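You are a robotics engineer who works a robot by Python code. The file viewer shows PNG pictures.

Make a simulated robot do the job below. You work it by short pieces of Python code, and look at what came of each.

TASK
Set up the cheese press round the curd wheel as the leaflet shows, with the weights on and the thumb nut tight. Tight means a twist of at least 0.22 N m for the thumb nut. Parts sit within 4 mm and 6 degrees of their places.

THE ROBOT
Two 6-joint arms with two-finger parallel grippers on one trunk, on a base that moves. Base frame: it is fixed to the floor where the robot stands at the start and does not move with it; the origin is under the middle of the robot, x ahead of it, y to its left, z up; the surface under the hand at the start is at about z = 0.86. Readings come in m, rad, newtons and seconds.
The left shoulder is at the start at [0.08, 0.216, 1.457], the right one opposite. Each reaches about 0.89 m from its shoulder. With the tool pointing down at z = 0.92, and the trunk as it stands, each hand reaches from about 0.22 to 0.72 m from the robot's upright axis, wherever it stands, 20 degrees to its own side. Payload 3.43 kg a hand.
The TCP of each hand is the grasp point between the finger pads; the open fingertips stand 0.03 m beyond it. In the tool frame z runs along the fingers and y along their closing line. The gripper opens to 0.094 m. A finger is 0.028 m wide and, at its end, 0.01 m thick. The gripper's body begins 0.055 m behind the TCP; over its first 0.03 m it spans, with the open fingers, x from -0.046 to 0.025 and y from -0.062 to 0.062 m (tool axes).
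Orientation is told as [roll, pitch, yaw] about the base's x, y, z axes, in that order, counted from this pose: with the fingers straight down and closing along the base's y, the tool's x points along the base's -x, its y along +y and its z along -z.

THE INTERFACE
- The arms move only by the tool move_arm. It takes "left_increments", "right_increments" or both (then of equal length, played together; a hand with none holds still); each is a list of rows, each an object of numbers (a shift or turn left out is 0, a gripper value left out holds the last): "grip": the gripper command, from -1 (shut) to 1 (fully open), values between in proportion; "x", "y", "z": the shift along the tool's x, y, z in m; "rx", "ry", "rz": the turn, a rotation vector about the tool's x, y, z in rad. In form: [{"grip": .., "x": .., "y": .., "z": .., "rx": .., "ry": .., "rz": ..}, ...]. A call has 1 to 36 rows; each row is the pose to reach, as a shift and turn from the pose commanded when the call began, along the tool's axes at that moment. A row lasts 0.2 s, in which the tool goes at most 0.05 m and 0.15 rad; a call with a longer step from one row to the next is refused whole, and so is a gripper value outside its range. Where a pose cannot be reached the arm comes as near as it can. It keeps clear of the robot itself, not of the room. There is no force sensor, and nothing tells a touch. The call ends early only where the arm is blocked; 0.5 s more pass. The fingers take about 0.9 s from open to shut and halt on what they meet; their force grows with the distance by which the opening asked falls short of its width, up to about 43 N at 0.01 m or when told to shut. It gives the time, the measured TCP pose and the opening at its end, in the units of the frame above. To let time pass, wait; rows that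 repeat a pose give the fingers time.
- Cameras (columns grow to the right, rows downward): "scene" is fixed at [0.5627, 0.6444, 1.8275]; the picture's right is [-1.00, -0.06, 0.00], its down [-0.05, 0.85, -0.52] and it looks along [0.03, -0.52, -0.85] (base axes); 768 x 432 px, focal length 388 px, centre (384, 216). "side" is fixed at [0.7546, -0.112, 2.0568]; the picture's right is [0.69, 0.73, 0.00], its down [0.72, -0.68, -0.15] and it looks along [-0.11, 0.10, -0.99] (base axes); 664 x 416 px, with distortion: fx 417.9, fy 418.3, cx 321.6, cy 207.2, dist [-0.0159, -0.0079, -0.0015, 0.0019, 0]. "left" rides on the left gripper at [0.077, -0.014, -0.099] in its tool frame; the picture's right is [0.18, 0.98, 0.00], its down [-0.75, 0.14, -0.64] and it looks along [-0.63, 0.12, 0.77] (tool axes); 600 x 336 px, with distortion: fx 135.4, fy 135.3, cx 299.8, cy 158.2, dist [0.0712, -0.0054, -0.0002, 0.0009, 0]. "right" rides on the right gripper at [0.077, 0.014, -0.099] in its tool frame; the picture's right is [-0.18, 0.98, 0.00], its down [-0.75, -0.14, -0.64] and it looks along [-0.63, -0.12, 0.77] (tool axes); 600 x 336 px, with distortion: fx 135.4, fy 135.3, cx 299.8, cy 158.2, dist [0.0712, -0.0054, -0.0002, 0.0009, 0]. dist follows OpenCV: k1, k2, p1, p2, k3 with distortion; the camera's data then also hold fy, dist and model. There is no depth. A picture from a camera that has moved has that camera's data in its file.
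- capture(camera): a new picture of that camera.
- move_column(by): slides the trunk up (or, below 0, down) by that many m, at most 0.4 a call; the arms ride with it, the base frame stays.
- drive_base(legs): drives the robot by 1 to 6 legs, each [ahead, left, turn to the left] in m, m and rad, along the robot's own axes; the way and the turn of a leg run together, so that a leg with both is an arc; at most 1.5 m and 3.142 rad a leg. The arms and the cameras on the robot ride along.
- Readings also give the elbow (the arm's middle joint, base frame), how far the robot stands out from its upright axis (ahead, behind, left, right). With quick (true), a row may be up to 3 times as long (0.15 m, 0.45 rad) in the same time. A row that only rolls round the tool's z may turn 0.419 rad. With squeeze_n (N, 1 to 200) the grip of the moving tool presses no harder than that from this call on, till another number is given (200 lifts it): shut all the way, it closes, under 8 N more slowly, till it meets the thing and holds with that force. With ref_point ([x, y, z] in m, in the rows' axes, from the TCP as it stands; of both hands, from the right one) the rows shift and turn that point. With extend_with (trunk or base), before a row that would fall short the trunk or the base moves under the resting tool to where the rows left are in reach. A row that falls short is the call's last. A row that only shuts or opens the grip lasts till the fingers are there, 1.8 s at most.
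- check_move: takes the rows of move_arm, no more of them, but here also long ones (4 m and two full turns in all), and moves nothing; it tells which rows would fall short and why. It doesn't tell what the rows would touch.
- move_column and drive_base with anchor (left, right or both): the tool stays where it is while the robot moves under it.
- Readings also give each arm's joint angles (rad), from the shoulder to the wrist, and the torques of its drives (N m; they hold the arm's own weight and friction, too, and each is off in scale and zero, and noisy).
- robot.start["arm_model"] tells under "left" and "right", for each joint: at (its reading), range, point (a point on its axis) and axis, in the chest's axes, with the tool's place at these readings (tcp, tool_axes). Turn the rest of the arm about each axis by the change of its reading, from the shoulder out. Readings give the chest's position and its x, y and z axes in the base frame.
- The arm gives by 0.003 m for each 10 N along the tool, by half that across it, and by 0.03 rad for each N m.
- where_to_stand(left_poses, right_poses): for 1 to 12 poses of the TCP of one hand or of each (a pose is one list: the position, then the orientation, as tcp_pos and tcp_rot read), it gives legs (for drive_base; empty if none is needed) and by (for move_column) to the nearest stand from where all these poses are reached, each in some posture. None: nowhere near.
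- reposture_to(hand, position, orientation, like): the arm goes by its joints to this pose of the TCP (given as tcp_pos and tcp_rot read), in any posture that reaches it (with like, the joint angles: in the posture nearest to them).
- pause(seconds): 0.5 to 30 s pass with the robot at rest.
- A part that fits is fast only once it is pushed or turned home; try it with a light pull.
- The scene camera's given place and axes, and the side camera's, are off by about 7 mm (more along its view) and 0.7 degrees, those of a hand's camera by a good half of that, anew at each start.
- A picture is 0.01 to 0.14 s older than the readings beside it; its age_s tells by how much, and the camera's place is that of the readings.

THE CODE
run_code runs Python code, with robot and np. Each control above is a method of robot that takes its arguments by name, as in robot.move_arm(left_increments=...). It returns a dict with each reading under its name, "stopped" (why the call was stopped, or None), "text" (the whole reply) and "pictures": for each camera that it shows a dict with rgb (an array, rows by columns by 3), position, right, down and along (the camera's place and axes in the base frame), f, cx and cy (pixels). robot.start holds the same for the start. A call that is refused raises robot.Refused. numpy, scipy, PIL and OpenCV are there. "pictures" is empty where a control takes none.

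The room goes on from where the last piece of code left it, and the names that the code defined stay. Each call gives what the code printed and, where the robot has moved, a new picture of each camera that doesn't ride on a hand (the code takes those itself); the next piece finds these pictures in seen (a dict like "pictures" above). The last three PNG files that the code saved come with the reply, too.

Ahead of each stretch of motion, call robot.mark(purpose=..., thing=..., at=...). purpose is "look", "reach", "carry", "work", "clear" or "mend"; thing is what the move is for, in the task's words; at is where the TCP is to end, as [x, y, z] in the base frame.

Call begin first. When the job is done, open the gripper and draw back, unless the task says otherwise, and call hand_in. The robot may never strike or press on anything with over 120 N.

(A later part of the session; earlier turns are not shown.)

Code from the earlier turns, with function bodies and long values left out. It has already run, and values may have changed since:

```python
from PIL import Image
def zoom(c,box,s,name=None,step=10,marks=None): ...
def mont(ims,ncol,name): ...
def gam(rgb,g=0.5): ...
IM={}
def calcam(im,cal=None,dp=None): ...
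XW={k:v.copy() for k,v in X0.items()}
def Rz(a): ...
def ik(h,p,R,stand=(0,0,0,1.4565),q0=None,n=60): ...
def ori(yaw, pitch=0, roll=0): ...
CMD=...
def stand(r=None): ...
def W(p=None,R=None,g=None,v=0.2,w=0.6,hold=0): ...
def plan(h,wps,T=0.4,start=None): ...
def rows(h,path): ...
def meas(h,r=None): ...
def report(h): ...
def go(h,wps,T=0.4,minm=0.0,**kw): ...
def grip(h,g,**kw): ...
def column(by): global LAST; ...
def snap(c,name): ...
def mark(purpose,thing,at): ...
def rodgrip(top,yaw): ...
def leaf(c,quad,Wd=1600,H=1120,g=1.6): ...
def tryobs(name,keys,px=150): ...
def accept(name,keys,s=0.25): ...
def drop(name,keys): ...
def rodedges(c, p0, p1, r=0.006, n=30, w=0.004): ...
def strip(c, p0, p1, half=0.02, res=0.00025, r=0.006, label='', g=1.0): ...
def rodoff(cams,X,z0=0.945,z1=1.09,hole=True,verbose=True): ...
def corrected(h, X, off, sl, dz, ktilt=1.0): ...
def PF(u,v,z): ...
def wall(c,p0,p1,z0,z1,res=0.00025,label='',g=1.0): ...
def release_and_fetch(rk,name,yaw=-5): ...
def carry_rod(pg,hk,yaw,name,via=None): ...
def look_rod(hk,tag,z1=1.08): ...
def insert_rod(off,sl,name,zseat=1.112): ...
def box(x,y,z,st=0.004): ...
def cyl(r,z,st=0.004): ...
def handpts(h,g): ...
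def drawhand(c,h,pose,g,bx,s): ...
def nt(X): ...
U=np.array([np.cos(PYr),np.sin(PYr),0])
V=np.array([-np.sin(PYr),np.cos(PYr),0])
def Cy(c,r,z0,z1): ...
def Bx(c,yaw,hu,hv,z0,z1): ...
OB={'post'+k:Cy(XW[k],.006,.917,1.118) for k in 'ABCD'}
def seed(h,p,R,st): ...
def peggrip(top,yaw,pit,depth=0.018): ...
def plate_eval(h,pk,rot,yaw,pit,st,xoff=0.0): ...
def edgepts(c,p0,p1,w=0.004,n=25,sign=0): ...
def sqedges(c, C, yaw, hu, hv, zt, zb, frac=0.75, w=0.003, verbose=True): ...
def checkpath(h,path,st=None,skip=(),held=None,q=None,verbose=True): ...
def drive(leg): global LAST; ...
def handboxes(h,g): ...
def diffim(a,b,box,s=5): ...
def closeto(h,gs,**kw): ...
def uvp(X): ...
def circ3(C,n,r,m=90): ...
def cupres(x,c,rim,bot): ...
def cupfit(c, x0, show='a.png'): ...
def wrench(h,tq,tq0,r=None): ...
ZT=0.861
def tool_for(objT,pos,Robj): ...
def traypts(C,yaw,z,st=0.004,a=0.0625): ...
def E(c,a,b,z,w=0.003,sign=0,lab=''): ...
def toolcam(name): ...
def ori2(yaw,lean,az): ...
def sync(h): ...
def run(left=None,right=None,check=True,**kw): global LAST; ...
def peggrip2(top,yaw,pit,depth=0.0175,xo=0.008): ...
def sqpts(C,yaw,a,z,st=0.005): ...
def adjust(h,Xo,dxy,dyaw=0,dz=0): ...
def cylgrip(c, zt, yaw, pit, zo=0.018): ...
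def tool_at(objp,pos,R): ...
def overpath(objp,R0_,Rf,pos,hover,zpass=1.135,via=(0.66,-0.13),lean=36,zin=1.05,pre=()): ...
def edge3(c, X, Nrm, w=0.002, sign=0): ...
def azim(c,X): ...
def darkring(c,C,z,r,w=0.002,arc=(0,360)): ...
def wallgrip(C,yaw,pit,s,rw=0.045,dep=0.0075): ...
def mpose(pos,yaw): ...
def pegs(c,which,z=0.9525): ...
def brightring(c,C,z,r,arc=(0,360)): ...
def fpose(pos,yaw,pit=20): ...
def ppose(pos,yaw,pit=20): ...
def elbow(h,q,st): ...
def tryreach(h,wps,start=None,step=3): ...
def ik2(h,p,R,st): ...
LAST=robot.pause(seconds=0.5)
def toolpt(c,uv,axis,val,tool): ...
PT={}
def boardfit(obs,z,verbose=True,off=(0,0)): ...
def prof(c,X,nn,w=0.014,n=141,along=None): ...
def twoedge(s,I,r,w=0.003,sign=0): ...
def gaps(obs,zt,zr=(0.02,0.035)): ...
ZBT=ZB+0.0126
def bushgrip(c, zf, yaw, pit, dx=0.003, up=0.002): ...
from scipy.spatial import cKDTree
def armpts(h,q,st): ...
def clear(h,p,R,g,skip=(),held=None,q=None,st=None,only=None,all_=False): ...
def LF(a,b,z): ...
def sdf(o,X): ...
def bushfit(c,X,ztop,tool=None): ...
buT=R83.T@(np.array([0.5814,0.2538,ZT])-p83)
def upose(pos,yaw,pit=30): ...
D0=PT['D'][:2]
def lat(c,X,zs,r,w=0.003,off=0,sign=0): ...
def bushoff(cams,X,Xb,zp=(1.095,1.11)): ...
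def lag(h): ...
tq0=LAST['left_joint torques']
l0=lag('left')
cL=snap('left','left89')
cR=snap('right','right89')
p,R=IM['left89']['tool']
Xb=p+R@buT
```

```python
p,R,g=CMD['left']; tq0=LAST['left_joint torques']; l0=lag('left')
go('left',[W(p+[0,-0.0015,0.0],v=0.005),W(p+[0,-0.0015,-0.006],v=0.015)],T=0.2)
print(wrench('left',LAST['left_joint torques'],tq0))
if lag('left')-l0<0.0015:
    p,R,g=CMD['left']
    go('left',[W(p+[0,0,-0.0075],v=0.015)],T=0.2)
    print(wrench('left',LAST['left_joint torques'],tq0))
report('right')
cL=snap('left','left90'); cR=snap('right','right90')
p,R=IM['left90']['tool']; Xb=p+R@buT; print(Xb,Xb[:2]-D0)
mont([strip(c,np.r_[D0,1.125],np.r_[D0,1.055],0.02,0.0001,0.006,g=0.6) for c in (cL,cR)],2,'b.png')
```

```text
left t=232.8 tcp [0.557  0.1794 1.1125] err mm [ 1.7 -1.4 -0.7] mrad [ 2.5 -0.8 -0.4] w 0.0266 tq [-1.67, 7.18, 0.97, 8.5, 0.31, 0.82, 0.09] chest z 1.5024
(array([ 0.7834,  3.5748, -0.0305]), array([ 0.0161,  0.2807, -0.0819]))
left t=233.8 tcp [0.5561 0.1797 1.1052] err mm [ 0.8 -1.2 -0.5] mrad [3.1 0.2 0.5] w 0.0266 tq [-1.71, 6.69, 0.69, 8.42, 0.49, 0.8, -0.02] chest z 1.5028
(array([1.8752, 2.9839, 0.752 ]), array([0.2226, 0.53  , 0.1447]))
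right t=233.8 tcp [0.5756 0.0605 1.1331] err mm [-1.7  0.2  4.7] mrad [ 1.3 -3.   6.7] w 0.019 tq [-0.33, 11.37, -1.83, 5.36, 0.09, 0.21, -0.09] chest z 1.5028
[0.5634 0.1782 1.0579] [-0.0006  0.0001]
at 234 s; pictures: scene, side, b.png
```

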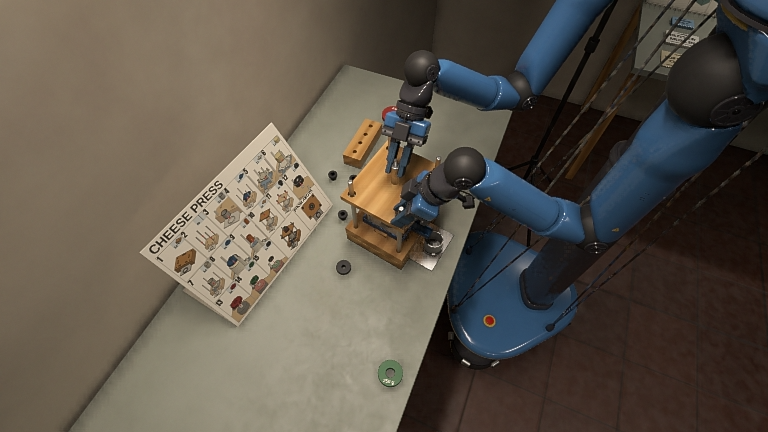

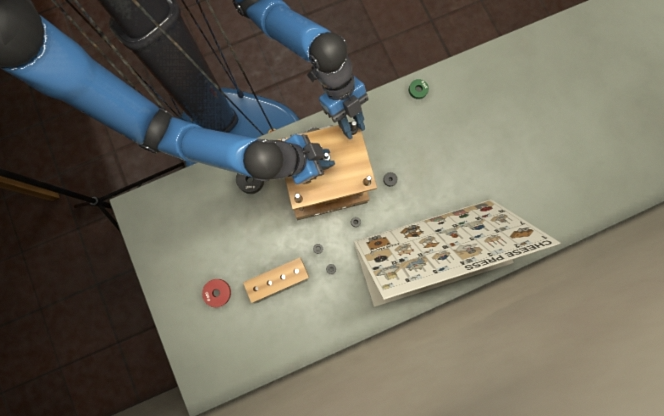

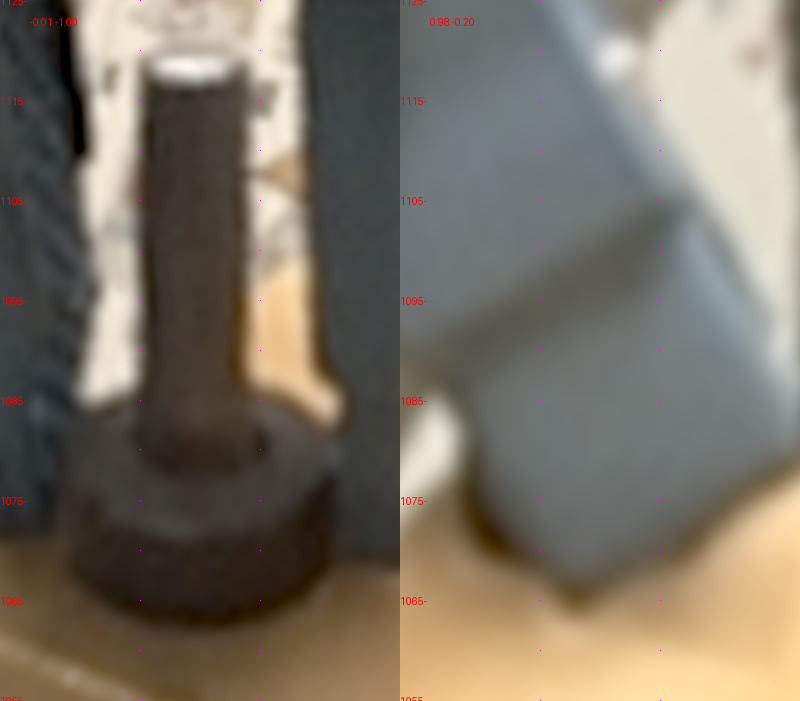

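```python
p,R,g=CMD['left']; tq0=LAST['left_joint torques']
mark('work','bush',p+[0,0,-0.005])
go('left',[W(p+[0,0,-0.005],v=0.015)],T=0.2)
print(wrench('left',LAST['left_joint torques'],tq0)); report('right')
cL=snap('left','left91'); cR=snap('right','right91')
p,R=IM['left91']['tool']; Xb=p+R@buT; print(Xb,Xb[:2]-D0)
mont([strip(c,np.r_[D0,1.125],np.r_[D0,1.045],0.025,0.0001,0.006,g=0.6) for c in (calcam(IM['left90']),cL,cR)],3,'b.png')
```

```text
left t=234.6 tcp [0.5566 0.1805 1.1035] err mm [ 1.3 -0.4  2.8] mrad [-1.  -4.3 -2.9] w 0.0266 tq [-1.16, 4.44, 0.73, 4.68, 0.07, -0.34, -0.11] chest z 1.5027
(array([-4.0807, -1.2796,  7.1244]), array([-0.1882, -1.0958,  0.0865]))
right t=234.6 tcp [0.5761 0.0614 1.1326] err mm [-1.2  1.1  4.2] mrad [-3.9 -8.8  4.3] w 0.019 tq [0.5, 11.22, -1.84, 5.32, -0.15, 0.04, -0.01] chest z 1.5027
[0.5639 0.1789 1.0566] [-0.0001  0.0008]
at 235 s; pictures: scene, side, b.png
```

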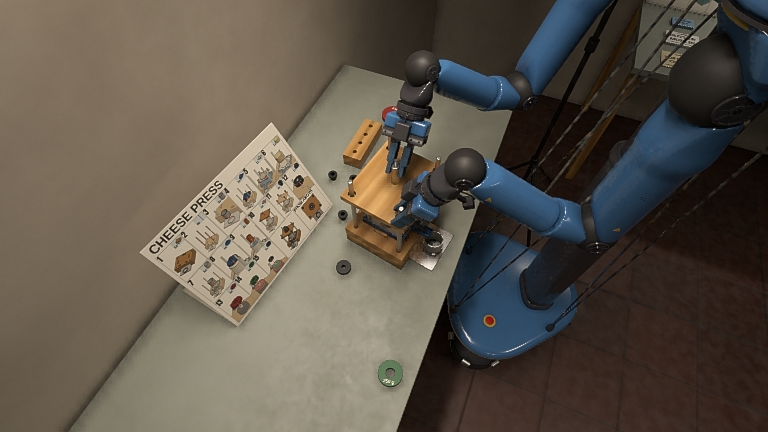

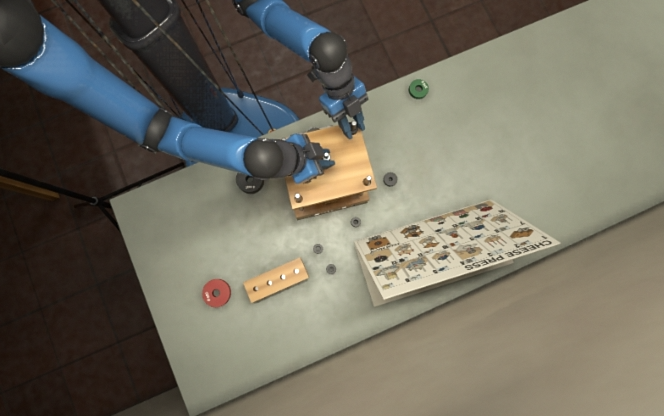

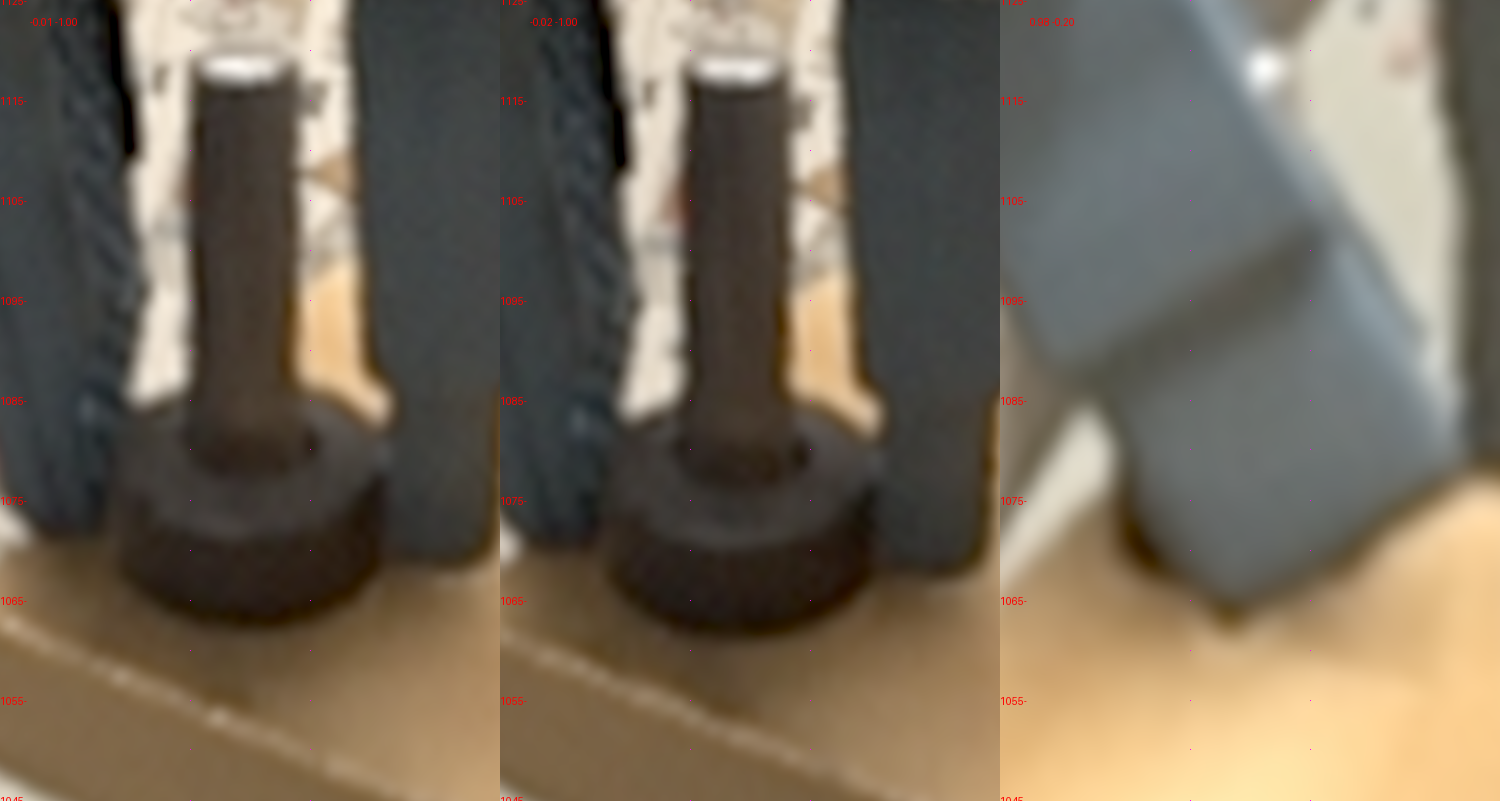

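```python
p,R,g=CMD['left']
go('left',[W(p+[0,0,0.009],v=0.02)],T=0.2)
print(wrench('left',LAST['left_joint torques'],tq0)); report('right')
cL=snap('left','left92'); cR=snap('right','right92')
p,R=IM['left92']['tool']; Xb=p+R@buT; print(Xb,Xb[:2]-D0)
mont([strip(c,np.r_[D0,1.125],np.r_[D0,1.045],0.025,0.0001,0.006,g=0.6) for c in (calcam(IM['left90']),cL,cR)],3,'b.png')
```

```text
left t=235.7 tcp [0.557  0.1791 1.1099] err mm [ 1.8 -1.8  0.2] mrad [ 0.8  0.4 -1.6] w 0.0266 tq [-1.21, 8.92, 1.03, 8.75, 0.28, 0.96, 0.09] chest z 1.5023
(array([-5.2974, -0.6522, -3.3772]), array([-0.0365, -1.1175, -0.059 ]))
right t=235.7 tcp [0.5771 0.0597 1.1327] err mm [-0.2 -0.6  4.3] mrad [ 2.9 -4.5  5.5] w 0.019 tq [-0.19, 10.95, -1.6, 5.25, 0.07, 0.23, -0.06] chest z 1.5023
[0.5639 0.1779 1.0633] [-0.0001 -0.0002]
at 236 s; pictures: scene, side, b.png
```

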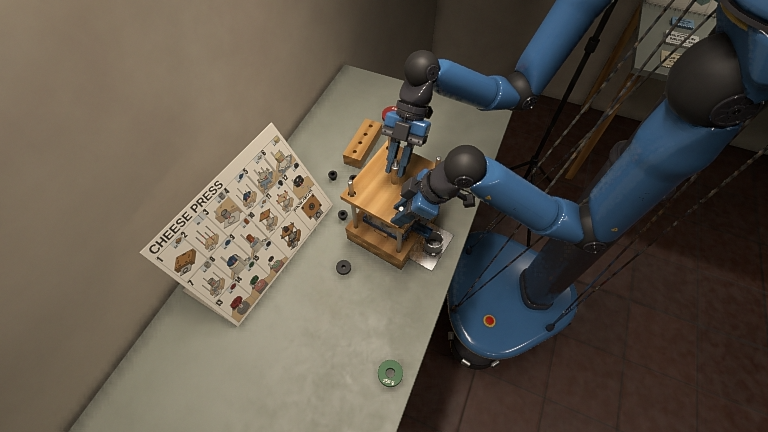

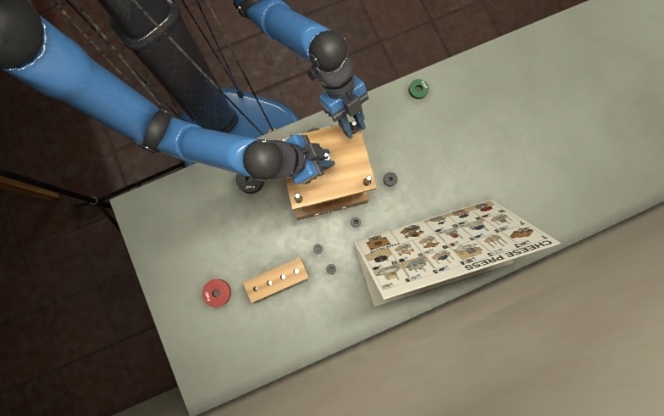

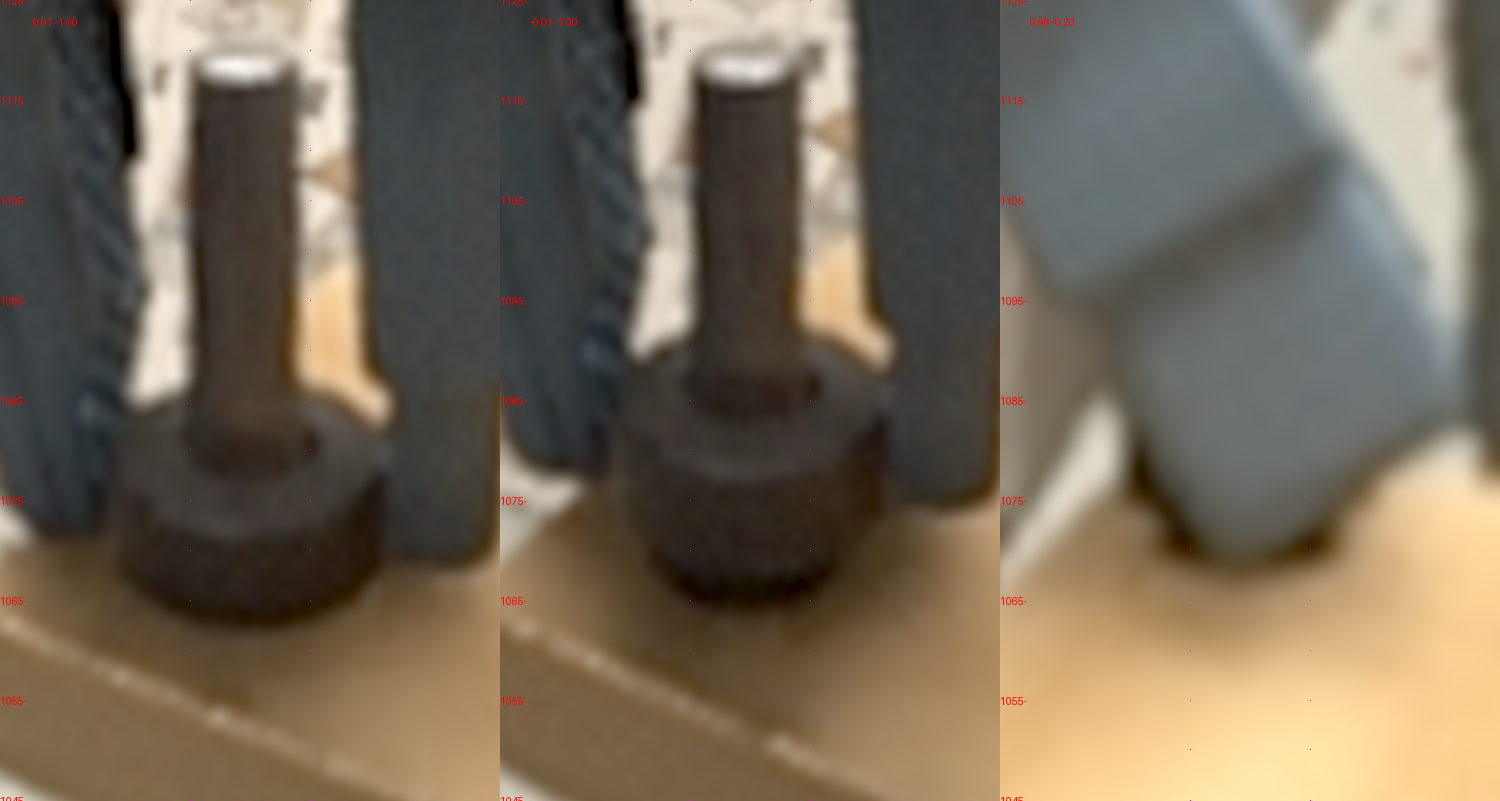

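```python
p,R,g=CMD['left']
go('left',[W(p+[0,0,-0.0135],v=0.02)],T=0.2)
print(wrench('left',LAST['left_joint torques'],tq0)); report('right')
cL=snap('left','left93'); cR=snap('right','right93'); print((meas('left')[0]+meas('left')[1]@buT))
p,R,g=CMD['left']
go('left',[W(p+[0,0,0.0125],v=0.025)],T=0.2)
print(wrench('left',LAST['left_joint torques'],tq0)); report('right')
cL2=snap('left','left94'); cR2=snap('right','right94')
p,R=IM['left94']['tool']; Xb=p+R@buT; print(Xb,Xb[:2]-D0)
mont([strip(c,np.r_[D0,1.125],np.r_[D0,1.045],0.022,0.0001,0.006,g=0.6) for c in (cL,cL2,cR,cR2)],4,'b.png')
```

```text
left t=237.0 tcp [0.5571 0.18   1.1025] err mm [ 1.8 -0.8  6.3] mrad [ -7.3 -11.4  -1.1] w 0.0266 tq [-1.27, 1.42, 0.5, 1.82, 0.03, -1.47, -0.11] chest z 1.5035
(array([-3.4415, -1.0135, 13.4443]), array([-0.2715, -1.4421,  0.0731]))
right t=237.0 tcp [0.5762 0.0618 1.1336] err mm [-1.1  1.5  5.2] mrad [-12.7 -14.1   6.1] w 0.019 tq [1.07, 10.18, -1.62, 5.54, -0.11, 0.06, 0.17] chest z 1.5035
[0.5646 0.1786 1.0556]
left t=238.2 tcp [0.5566 0.1795 1.1091] err mm [ 1.3 -1.3  0.4] mrad [ 1.9 -0.8 -1.5] w 0.0266 tq [-0.99, 8.25, 1.13, 8.94, 0.06, 0.75, 0.02] chest z 1.5027
(array([-3.0055, -1.4572, -3.5187]), array([-0.1461, -0.9135, -0.0565]))
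right t=238.2 tcp [0.5765 0.0599 1.1325] err mm [-0.8 -0.4  4.1] mrad [ 7.4 -4.3  6.7] w 0.019 tq [-0.18, 10.97, -1.93, 5.36, -0.03, 0.18, -0.08] chest z 1.5027
[0.5641 0.1782 1.0618] [0.0001 0.0001]
at 238 s; pictures: scene, side, b.png
```

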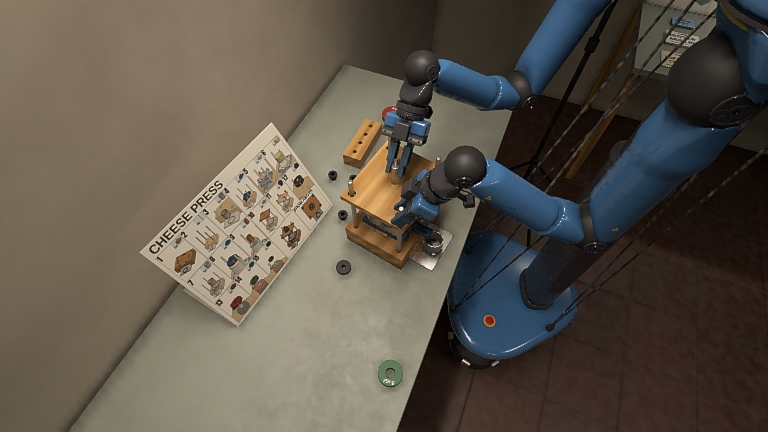

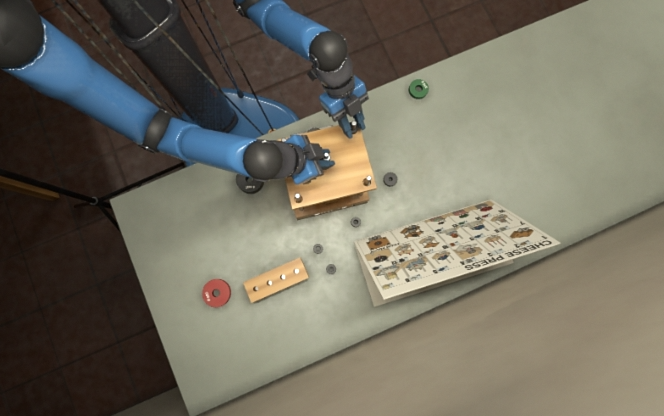

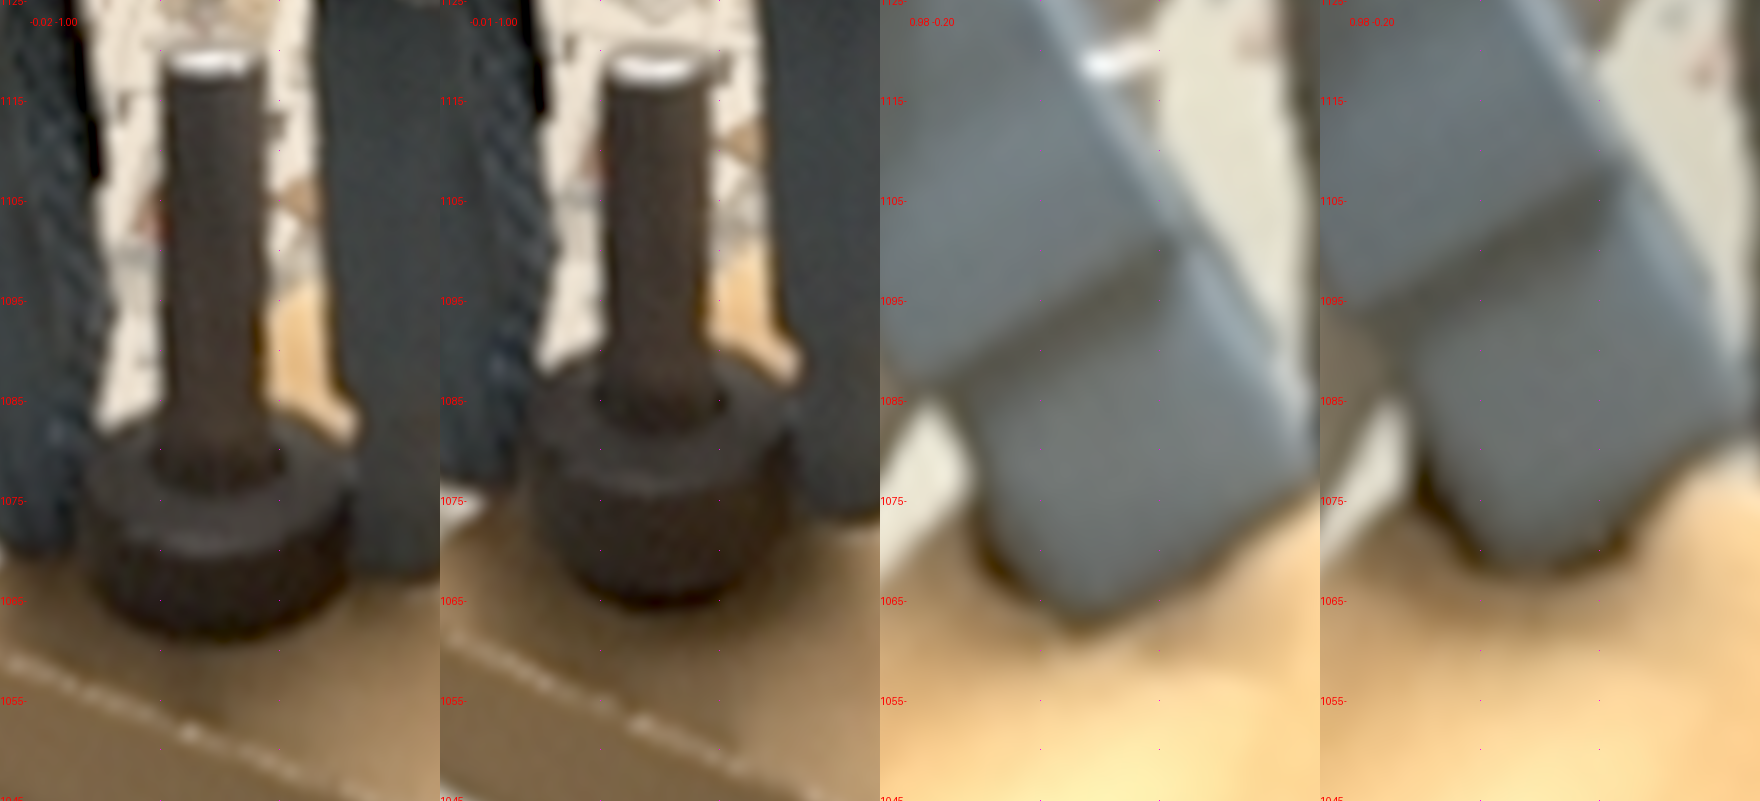

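```python
p,R,g=CMD['left']
OB['u1']=Cy(D0,0.0135,ZBT,ZBT+0.011)
pe=p+[0,0,-0.0042]
for P_,yw,pt in (([0.53,0.255,1.11],-40,35),([0.53,0.255,1.11],-30,35),([0.54,0.26,1.12],-40,40)):
    wps=[W(pe+[0,0,0.062],g=0.042,v=0.12),W([0.548,0.225,1.165],ori(-15,33),v=0.15),W(P_,ori(yw,pt),v=0.15)]
    path=plan('left',wps,start=[pe,R,0.04]); ms,qs,w=checkpath('left',path,skip=('u1',)); print(np.round(ms,2))
```

```text
left 10 rows; ik margin 0.16 at 4; board 8@0 postD 13@2 spindle 60@1 orange 61@0 mould 71@0 foll 91@0 knob 91@0
[0.28 0.24 0.2  0.17 0.16 0.18 0.22 0.23 0.22 0.21]
left 9 rows; ik margin 0.16 at 4; board 7@0 postD 13@0 spindle 60@1 orange 60@0 mould 71@0 foll 90@0 knob 91@0
[0.28 0.25 0.21 0.17 0.16 0.18 0.22 0.26 0.28]
left 10 rows; ik margin 0.16 at 4; board 8@0 postD 13@0 spindle 60@1 orange 61@0 mould 71@0 foll 91@0 knob 91@0
[0.28 0.24 0.2  0.17 0.16 0.18 0.22 0.26 0.25 0.25]
at 238 s; pictures: none, as the robot has not moved
```

```python
mark('carry','bush',pe)
go('left',[W(pe,v=0.02)],T=0.2)
mark('clear','bush',[0.53,0.255,1.11])
grip('left',0.04)
go('left',[W(pe+[0,0,0.062],g=0.042,v=0.12),W([0.548,0.225,1.165],ori(-15,33),v=0.15),W([0.53,0.255,1.11],ori(-40,35),v=0.15)])
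report('right')
cL=snap('left','left95'); cR=snap('right','right95'); cS=snap('scene','scene95'); cD=snap('side','side95')
Image.fromarray(gam(cL['rgb'],0.8)).resize((1500,840),Image.BICUBIC).save('a.png')
mont([strip(c,np.r_[PT[k][:2],1.125],np.r_[PT[k][:2],1.055],0.02,0.00015,0.006,k,g=0.6) for c in (cL,cR,cS) for k in 'ABCD'],6,'b.png')
```

```text
left t=238.8 tcp [0.5563 0.1792 1.1046] err mm [ 1.  -1.6  0.1] mrad [ 1.7  2.3 -1. ] w 0.0266 tq [-1.04, 7.98, 1.19, 8.78, 0.04, 0.97, 0.03] chest z 1.5028
left t=239.6 tcp [0.5564 0.1792 1.1046] err mm [ 1.1 -1.6  0.1] mrad [2.1 1.4 7.8] w 0.0406 tq [-1.29, 8.04, 1.15, 9.03, 0.02, 0.94, -0.02] chest z 1.5028
left t=241.9 tcp [0.5296 0.254  1.1091] err mm [-0.4 -1.  -0.9] mrad [-1.4 -1.1  1.2] w 0.0416 tq [-0.98, 7.97, 1.16, 9.03, 0.35, 0.8, 0.08] chest z 1.5028
right t=241.9 tcp [0.5762 0.0599 1.1321] err mm [-1.  -0.4  3.7] mrad [ 6.6 -3.   5.2] w 0.019 tq [-0.16, 11.37, -1.53, 5.22, 0.1, 0.27, -0.1] chest z 1.5028
at 242 s; pictures: scene, side, a.png, b.png
```

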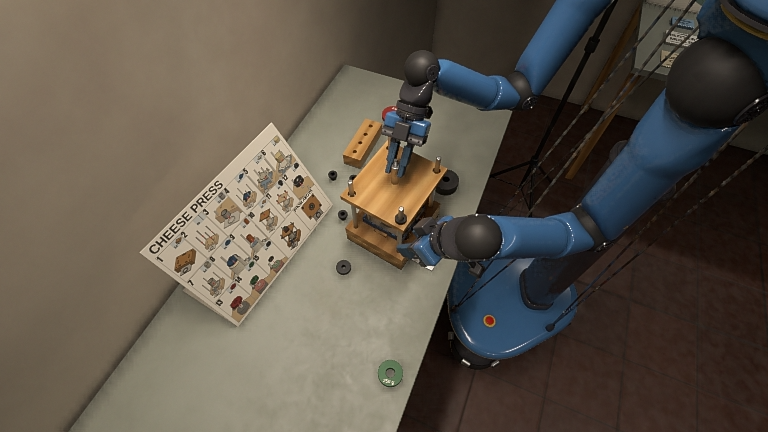

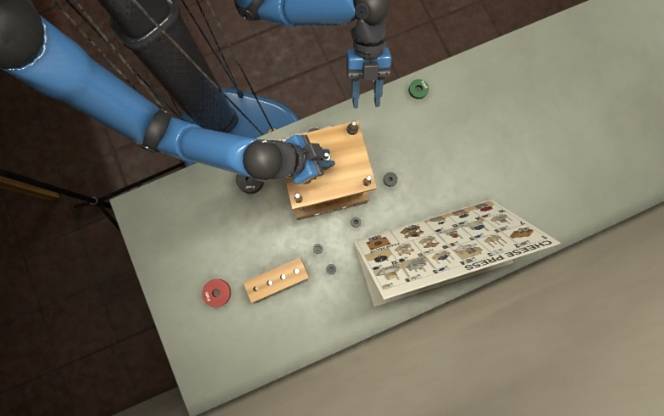

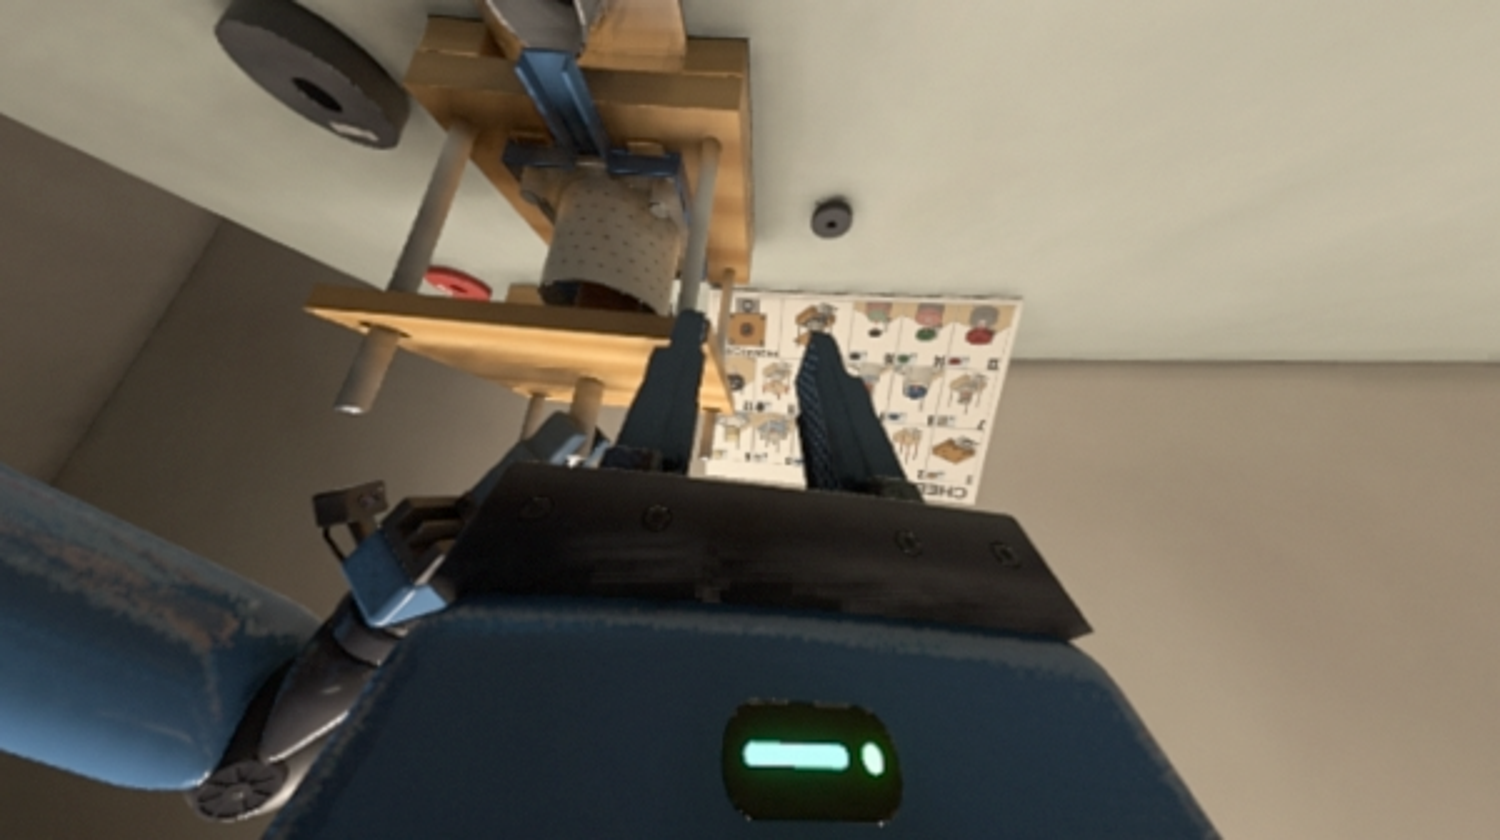

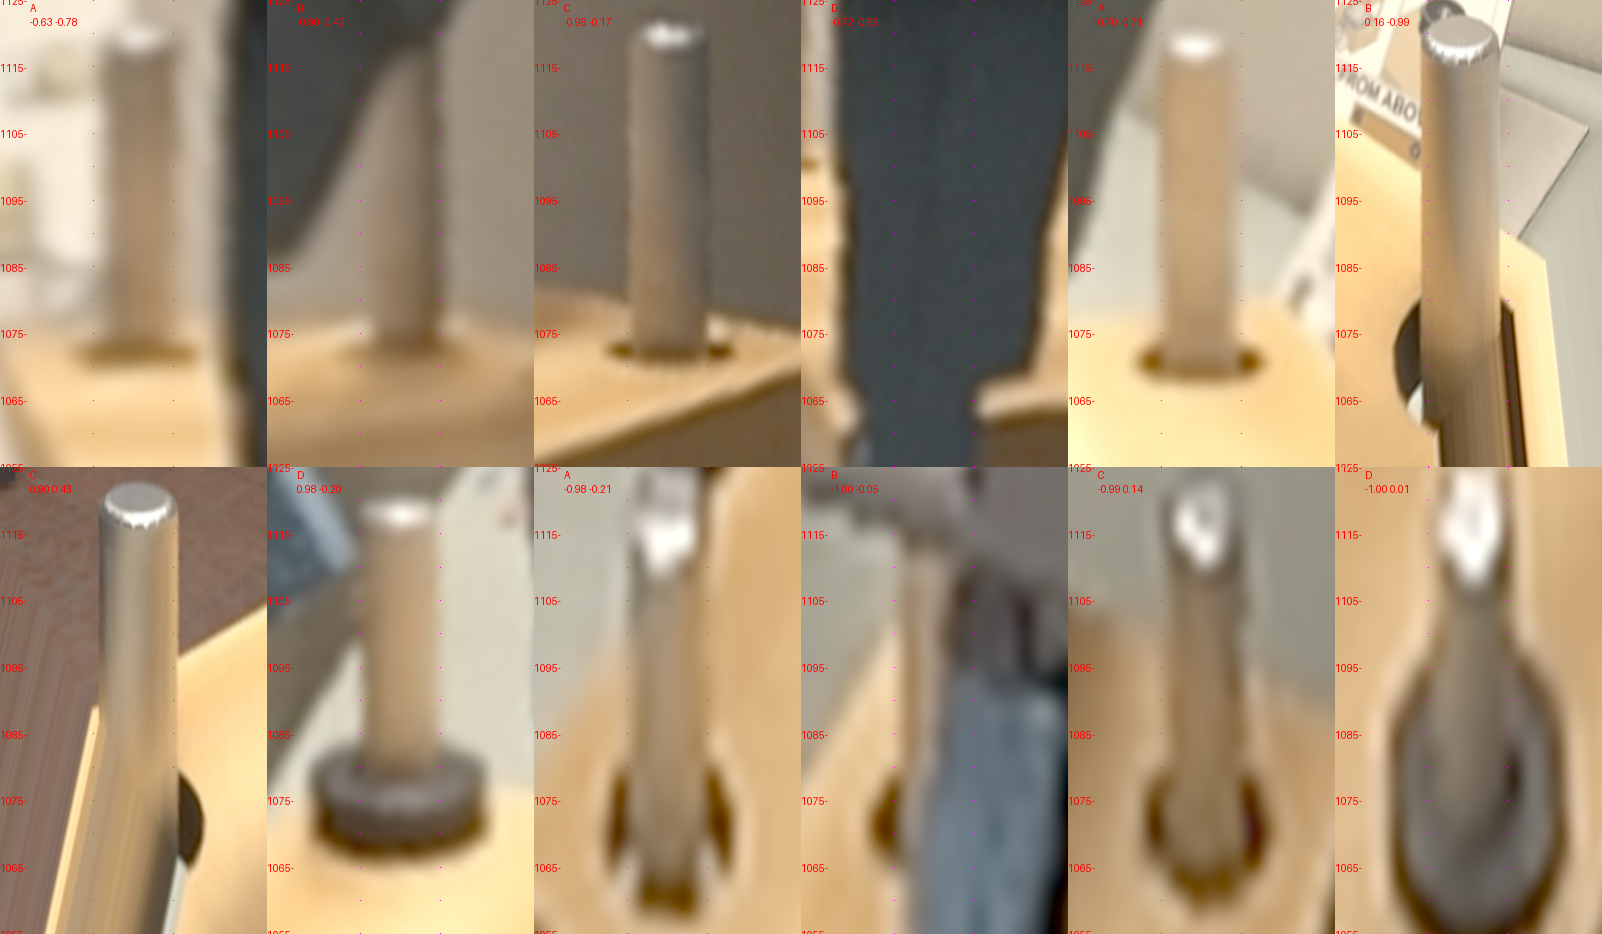

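```python
st=stand()
LP=CMD['left'][0]+handpts('left',0.042)@CMD['left'][1].T; TL=cKDTree(LP)
for b in ('u3','u4'):
    for pit in (28,32):
        for yaw in (10,20,30,40,50,60):
            p0,R0_=bushgrip(XW[b],0.873,yaw,pit); q0,m0=ik2('right',p0,R0_,st)
            if m0<0.05: continue
            cs=[]
            for dz in (0,0.03,0.08,0.14):
                q1,m1=ik('right',p0+[0,0,dz],R0_,st,q0); c=clear('right',p0+[0,0,dz],R0_,0.04,skip=(b,'table'),q=q1,st=st); cs.append((round(c[0]*1e3),c[1]))
            print(b,pit,yaw,round(m0,2),cs)
for k in 'CA':
    for yaw in (0,10,20,30,40,50,60,70,80):
        p1,R1=bushgrip(PT[k],1.148,yaw,30); q1,m1=ik2('right',p1,R1,st)
        p2,R2=bushgrip(PT[k],ZBT,yaw,30); q2,m2=ik2('right',p2,R2,st); c2=clear('right',p2,R2,0.04,skip=('board','post'+k),q=q2,st=st)
        print(k,yaw,'top %.2f'%m1,round(c2[0]*1e3),c2[1],'left hand %.0f'%(TL.query(p2+handpts('right',0.04)@R2.T)[0].min()*1e3))
```

```text
u3 28 10 0.85 [(-5, 'board'), (3, 'board'), (5, 'board'), (24, 'postB')]
u3 28 20 0.85 [(9, 'board'), (14, 'board'), (7, 'board'), (23, 'postB')]
u3 28 30 0.83 [(13, 'rack'), (25, 'board'), (12, 'board'), (32, 'postB')]
u3 28 40 0.79 [(17, 'rack'), (31, 'rack'), (22, 'board'), (36, 'board')]
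u3 28 50 0.74 [(18, 'u4'), (35, 'rack'), (33, 'board'), (42, 'board')]
u3 28 60 0.66 [(20, 'u4'), (36, 'u4'), (41, 'board'), (51, 'board')]
u3 32 10 0.89 [(-4, 'board'), (-1, 'board'), (0, 'board'), (17, 'postB')]
u3 32 20 0.88 [(9, 'rack'), (11, 'board'), (2, 'board'), (19, 'postB')]
u3 32 30 0.86 [(11, 'rack'), (23, 'board'), (9, 'board'), (29, 'board')]
u3 32 40 0.82 [(14, 'rack'), (29, 'rack'), (22, 'board'), (33, 'board')]
u3 32 50 0.76 [(18, 'rack'), (33, 'rack'), (33, 'board'), (41, 'board')]
u3 32 60 0.67 [(20, 'u4'), (36, 'u4'), (41, 'board'), (51, 'board')]
u4 28 10 0.47 [(21, 'rack'), (34, 'rack'), (24, 'board'), (34, 'board')]
u4 28 20 0.46 [(24, 'rack'), (38, 'rack'), (46, 'leaf'), (52, 'board')]
u4 28 30 0.42 [(27, 'u3'), (42, 'u3'), (49, 'leaf'), (64, 'leaf')]
u4 28 40 0.34 [(21, 'u3'), (38, 'u3'), (54, 'leaf'), (68, 'leaf')]
u4 28 50 0.18 [(18, 'u3'), (35, 'u3'), (59, 'leaf'), (67, 'leaf')]
u4 32 10 0.54 [(19, 'board'), (32, 'board'), (27, 'board'), (28, 'board')]
u4 32 20 0.53 [(21, 'rack'), (36, 'rack'), (47, 'leaf'), (50, 'board')]
u4 32 30 0.48 [(25, 'u3'), (42, 'rack'), (50, 'leaf'), (66, 'leaf')]
u4 32 40 0.4 [(20, 'u3'), (38, 'u3'), (55, 'leaf'), (69, 'leaf')]
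u4 32 50 0.25 [(17, 'u3'), (35, 'u3'), (60, 'leaf'), (68, 'leaf')]
C 0 top -0.03 64 orange left hand 144
C 10 top 0.02 68 orange left hand 146
C 20 top 0.06 72 orange left hand 148
C 30 top 0.08 70 orange left hand 151
C 40 top 0.09 66 orange left hand 153
C 50 top 0.08 62 orange left hand 156
C 60 top 0.05 59 orange left hand 160
C 70 top 0.01 57 orange left hand 165
C 80 top -0.04 56 orange left hand 167
A 0 top 0.29 25 spindle left hand 78
A 10 top 0.31 15 spindle left hand 100
A 20 top 0.33 -2 spindle left hand 119
A 30 top 0.34 -2 spindle left hand 126
A 40 top 0.34 3 spindle left hand 135
A 50 top 0.33 18 spindle left hand 140
A 60 top 0.30 15 spindle left hand 140
A 70 top 0.27 19 spindle left hand 140
A 80 top 0.24 29 spindle left hand 141
at 242 s; pictures: none, as the robot has not moved
```

```python
p,R,g=CMD['right']
pk,Rk=bushgrip(XW['u3'],0.874,48,30,dx=0.0035,up=0.0012)
wps=[W(p+[0,0,0.004],g=0.04,v=0.1),W(p-0.045*Rz(np.radians(69))[:,0]+[0,0,0.04],v=0.13),W(PF(0.12,-0.16,1.165),ori(52,33),v=0.2),W(pk+0.015*U-0.012*V+[0,0,0.12],Rk,v=0.22),W(pk+[0,0,0.022],v=0.12)]
pathA=plan('right',wps,start=[p,R,0.04]); ms,qs,w=checkpath('right',pathA); print(np.round(ms,2))
assert ms.min()>0.03 and min(v[0] for v in w.values())>0.008
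mark('clear','top board',wps[1]['p'])
grip('right',0.04)
mark('reach','bush',pk)
run(right=plan('right',wps))
cL=snap('left','left96'); cR=snap('right','right96'); cS=snap('scene','scene96'); cD=snap('side','side96')
Image.fromarray(gam(cR['rgb'],0.8)).resize((1200,672),Image.BICUBIC).save('a.png')
mont([strip(c,np.r_[PT[k][:2],1.125],np.r_[PT[k][:2],1.055],0.02,0.00015,0.006,k,g=0.6) for c in (cL,cS,cD) for k in 'ABC'],6,'b.png')
bushfit(cR,XW['u3'],0.884); print(XW['u3'])
```

```text
right 17 rows; ik margin 0.13 at 6; spindle 10@1 u3 16@16 postB 17@4 rack 29@16 board 30@0 u4 32@16 table 38@16
[0.32 0.28 0.21 0.17 0.15 0.14 0.13 0.18 0.28 0.39 0.51 0.61 0.68 0.75 0.82 0.88 0.86]
right t=242.7 tcp [0.5768 0.061  1.1279] err mm [-0.5  0.7 -0.5] mrad [-2.  -3.9  5.3] w 0.0403 tq [-0.5, 13.37, -1.5, 7.01, 0.29, 0.54, -0.03] chest z 1.5024
right t=247.1 tcp [ 0.7073 -0.0817  0.9324] err mm [1.3 1.  1.4] mrad [ 1.8 -4.8  6.7] w 0.0403 tq [-0.19, 15.99, -2.14, 7.32, 0.46, 0.5, -0.06] chest z 1.5037
hole [ 0.7107 -0.0762  0.884 ] 6.3 far edge [ 0.7112 -0.0764] foot [ 0.7107 -0.0763] 0.15
[ 0.7107 -0.0776  0.8824]
at 247 s; pictures: scene, side, a.png, b.png
```

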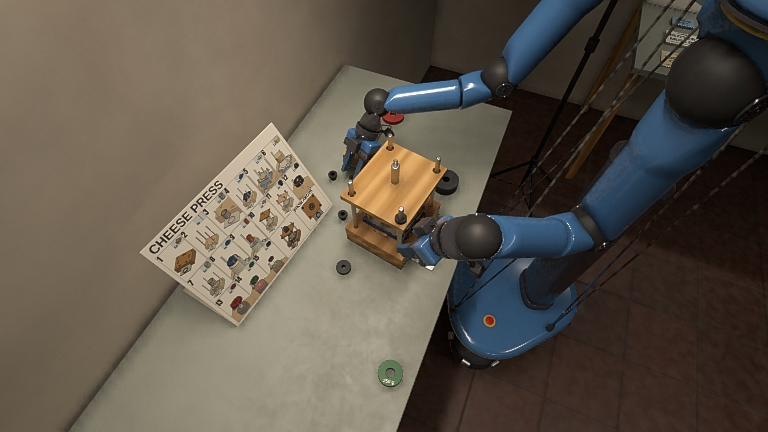

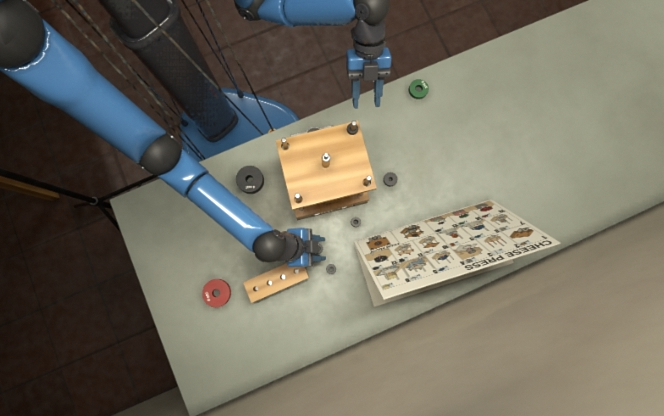

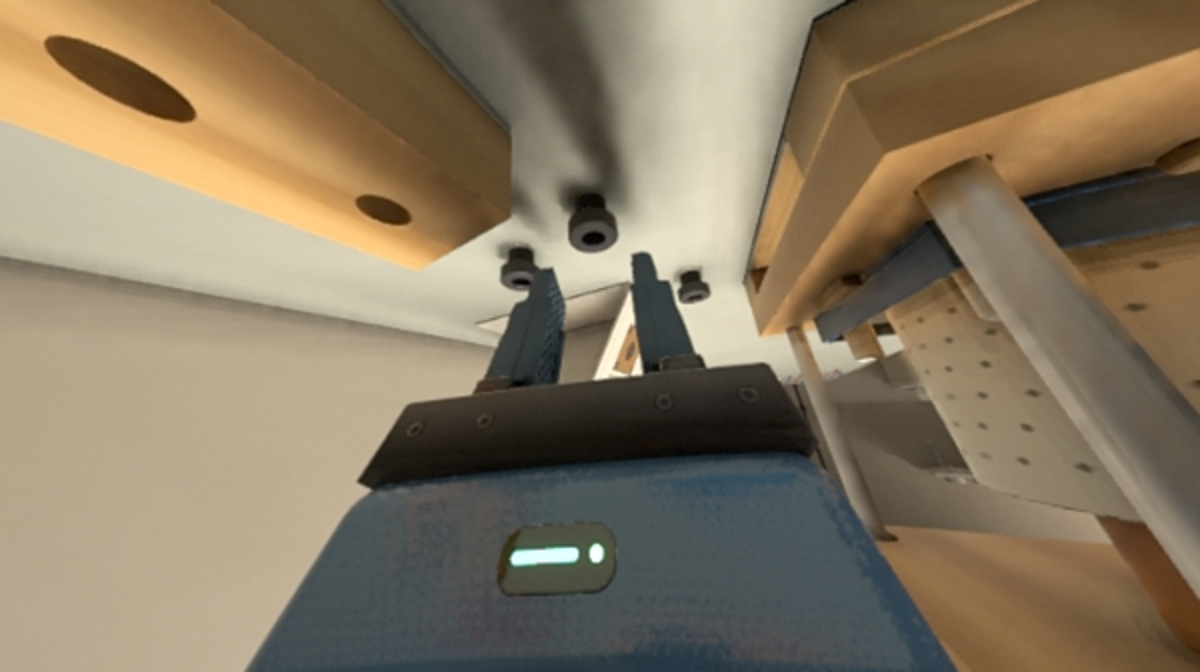

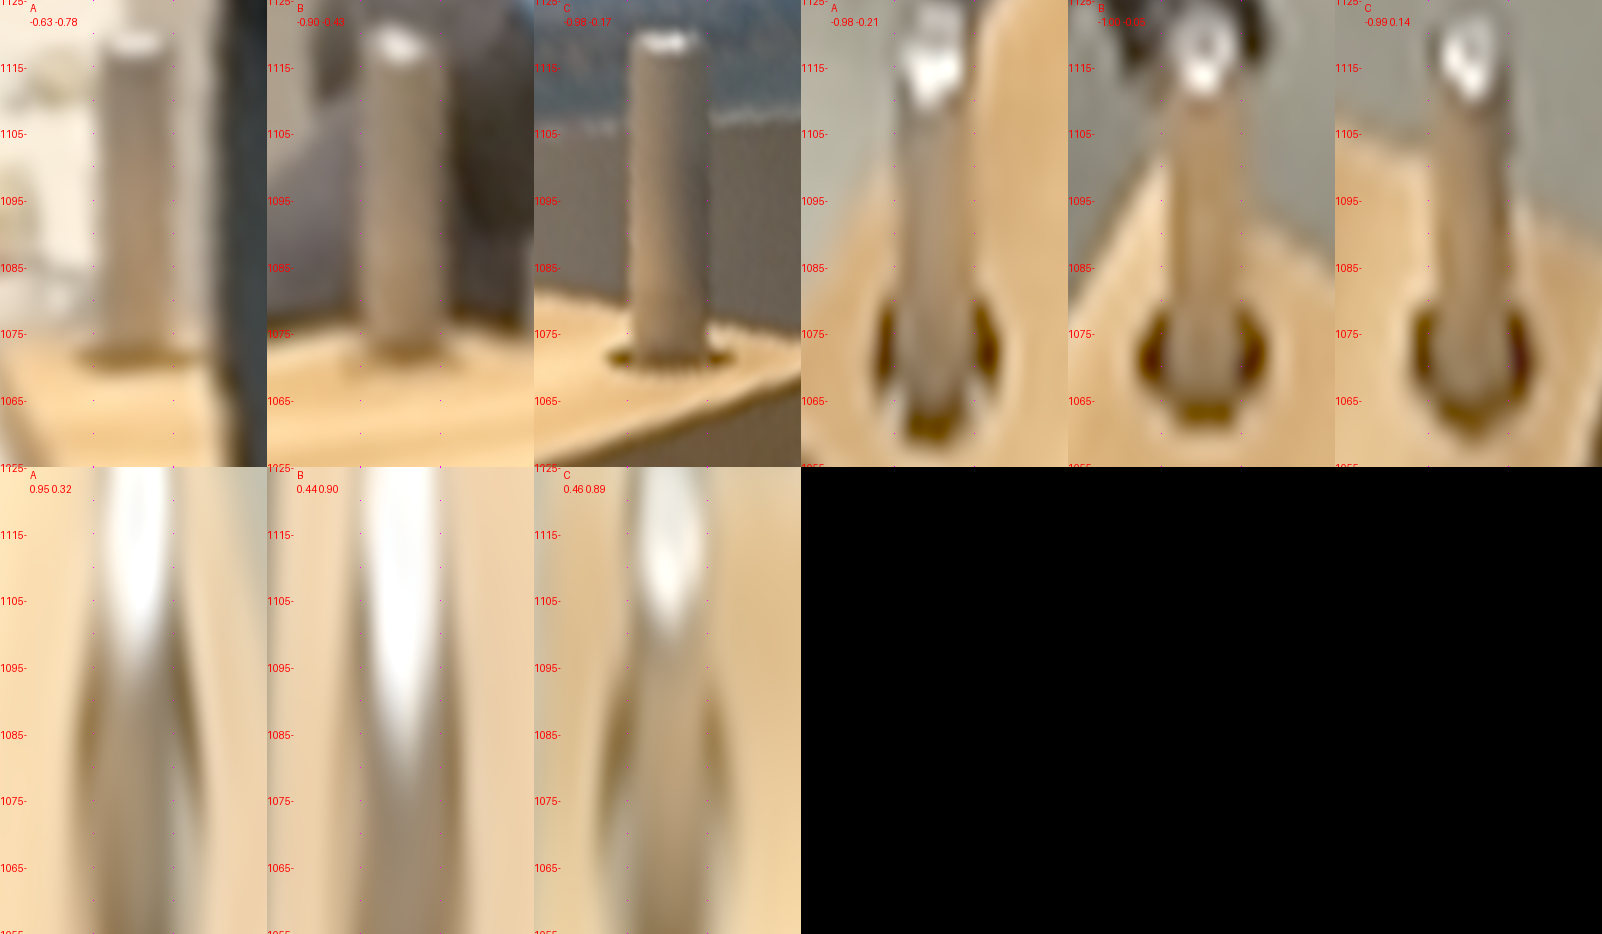

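```python
def pickbush(h,pk,name,X):
    go(h,[W(pk,g=0.038,v=0.05)],T=0.3)
    c1=snap(h,name+'a')
    closeto(h,[0.031,0.026,0.018],squeeze_n=25)
    c2=snap(h,name)
    mont([zoom(gam(c['rgb'],0.6),(260,90,340,165),7) for c in (c1,c2)],2,'a.png')
    Fh,Fo,Fs=bushfit(c2,X,0.884); p,R=IM[name]['tool']; C=np.r_[(Fh['C'][:2]+Fo['C'][:2]+Fs['C'][:2])/3,ZT]
    T=R.T@(C-p); print('in hand',T); return T,R[2].copy(),(np.r_[cyl(0.009,(0,0.013),0.003),cyl(0.0135,(0.013,0.023),0.003)]+R@T)@R
buT,buA,upts=pickbush('right',pk+np.array([-0.0011,0.0006,-0.0005]),'right97',XW['u3'])
p,R,g=CMD['right']; C0_=PT['C'][:2]
wps=[W(p+[0,0,0.04],v=0.12),W(*upose([0.70,-0.13,1.03],45),v=0.2),W(*upose([0.61,-0.125,1.13],30,33),v=0.2),W(*upose(np.r_[C0_,1.138]+[0.012,-0.015,0],40,32),v=0.18),W(*upose(np.r_[C0_,1.123],40),v=0.06)]
pathB=plan('right',wps); ms,qs,w=checkpath('right',pathB,skip=('u3','table'),held=upts); print(np.round(ms,2))
```

```text
right t=248.4 tcp [ 0.7052 -0.0822  0.9091] err mm [ 0.2 -0.1  0.6] mrad [ 1.7 -4.   6.1] w 0.0384 tq [-0.38, 15.42, -1.65, 7.15, 0.36, 0.31, 0.03] chest z 1.5037
right t=249.8 tcp [ 0.7054 -0.0819  0.9092] err mm [0.4 0.2 0.7] mrad [ 2.7 -3.9  6. ] w 0.0266 tq [0.27, 16.53, -1.48, 6.8, 0.43, 0.54, -0.06] chest z 1.5037
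hole [ 0.7105 -0.0771  0.884 ] 6.2 far edge [ 0.7105 -0.0771] foot [ 0.7105 -0.0771] 0.17
in hand [ 0.0179 -0.0004  0.0448]
right 18 rows; ik margin 0.13 at 14; held-postC 6@17 postC 20@17 rack 25@0 u4 31@0 board 34@2 held-postB 38@11 held-rack 41@2
[0.79 0.87 0.8  0.69 0.57 0.47 0.38 0.31 0.24 0.19 0.17 0.15 0.15 0.14 0.13 0.14 0.14 0.14]
at 250 s; pictures: scene, side, a.png
```

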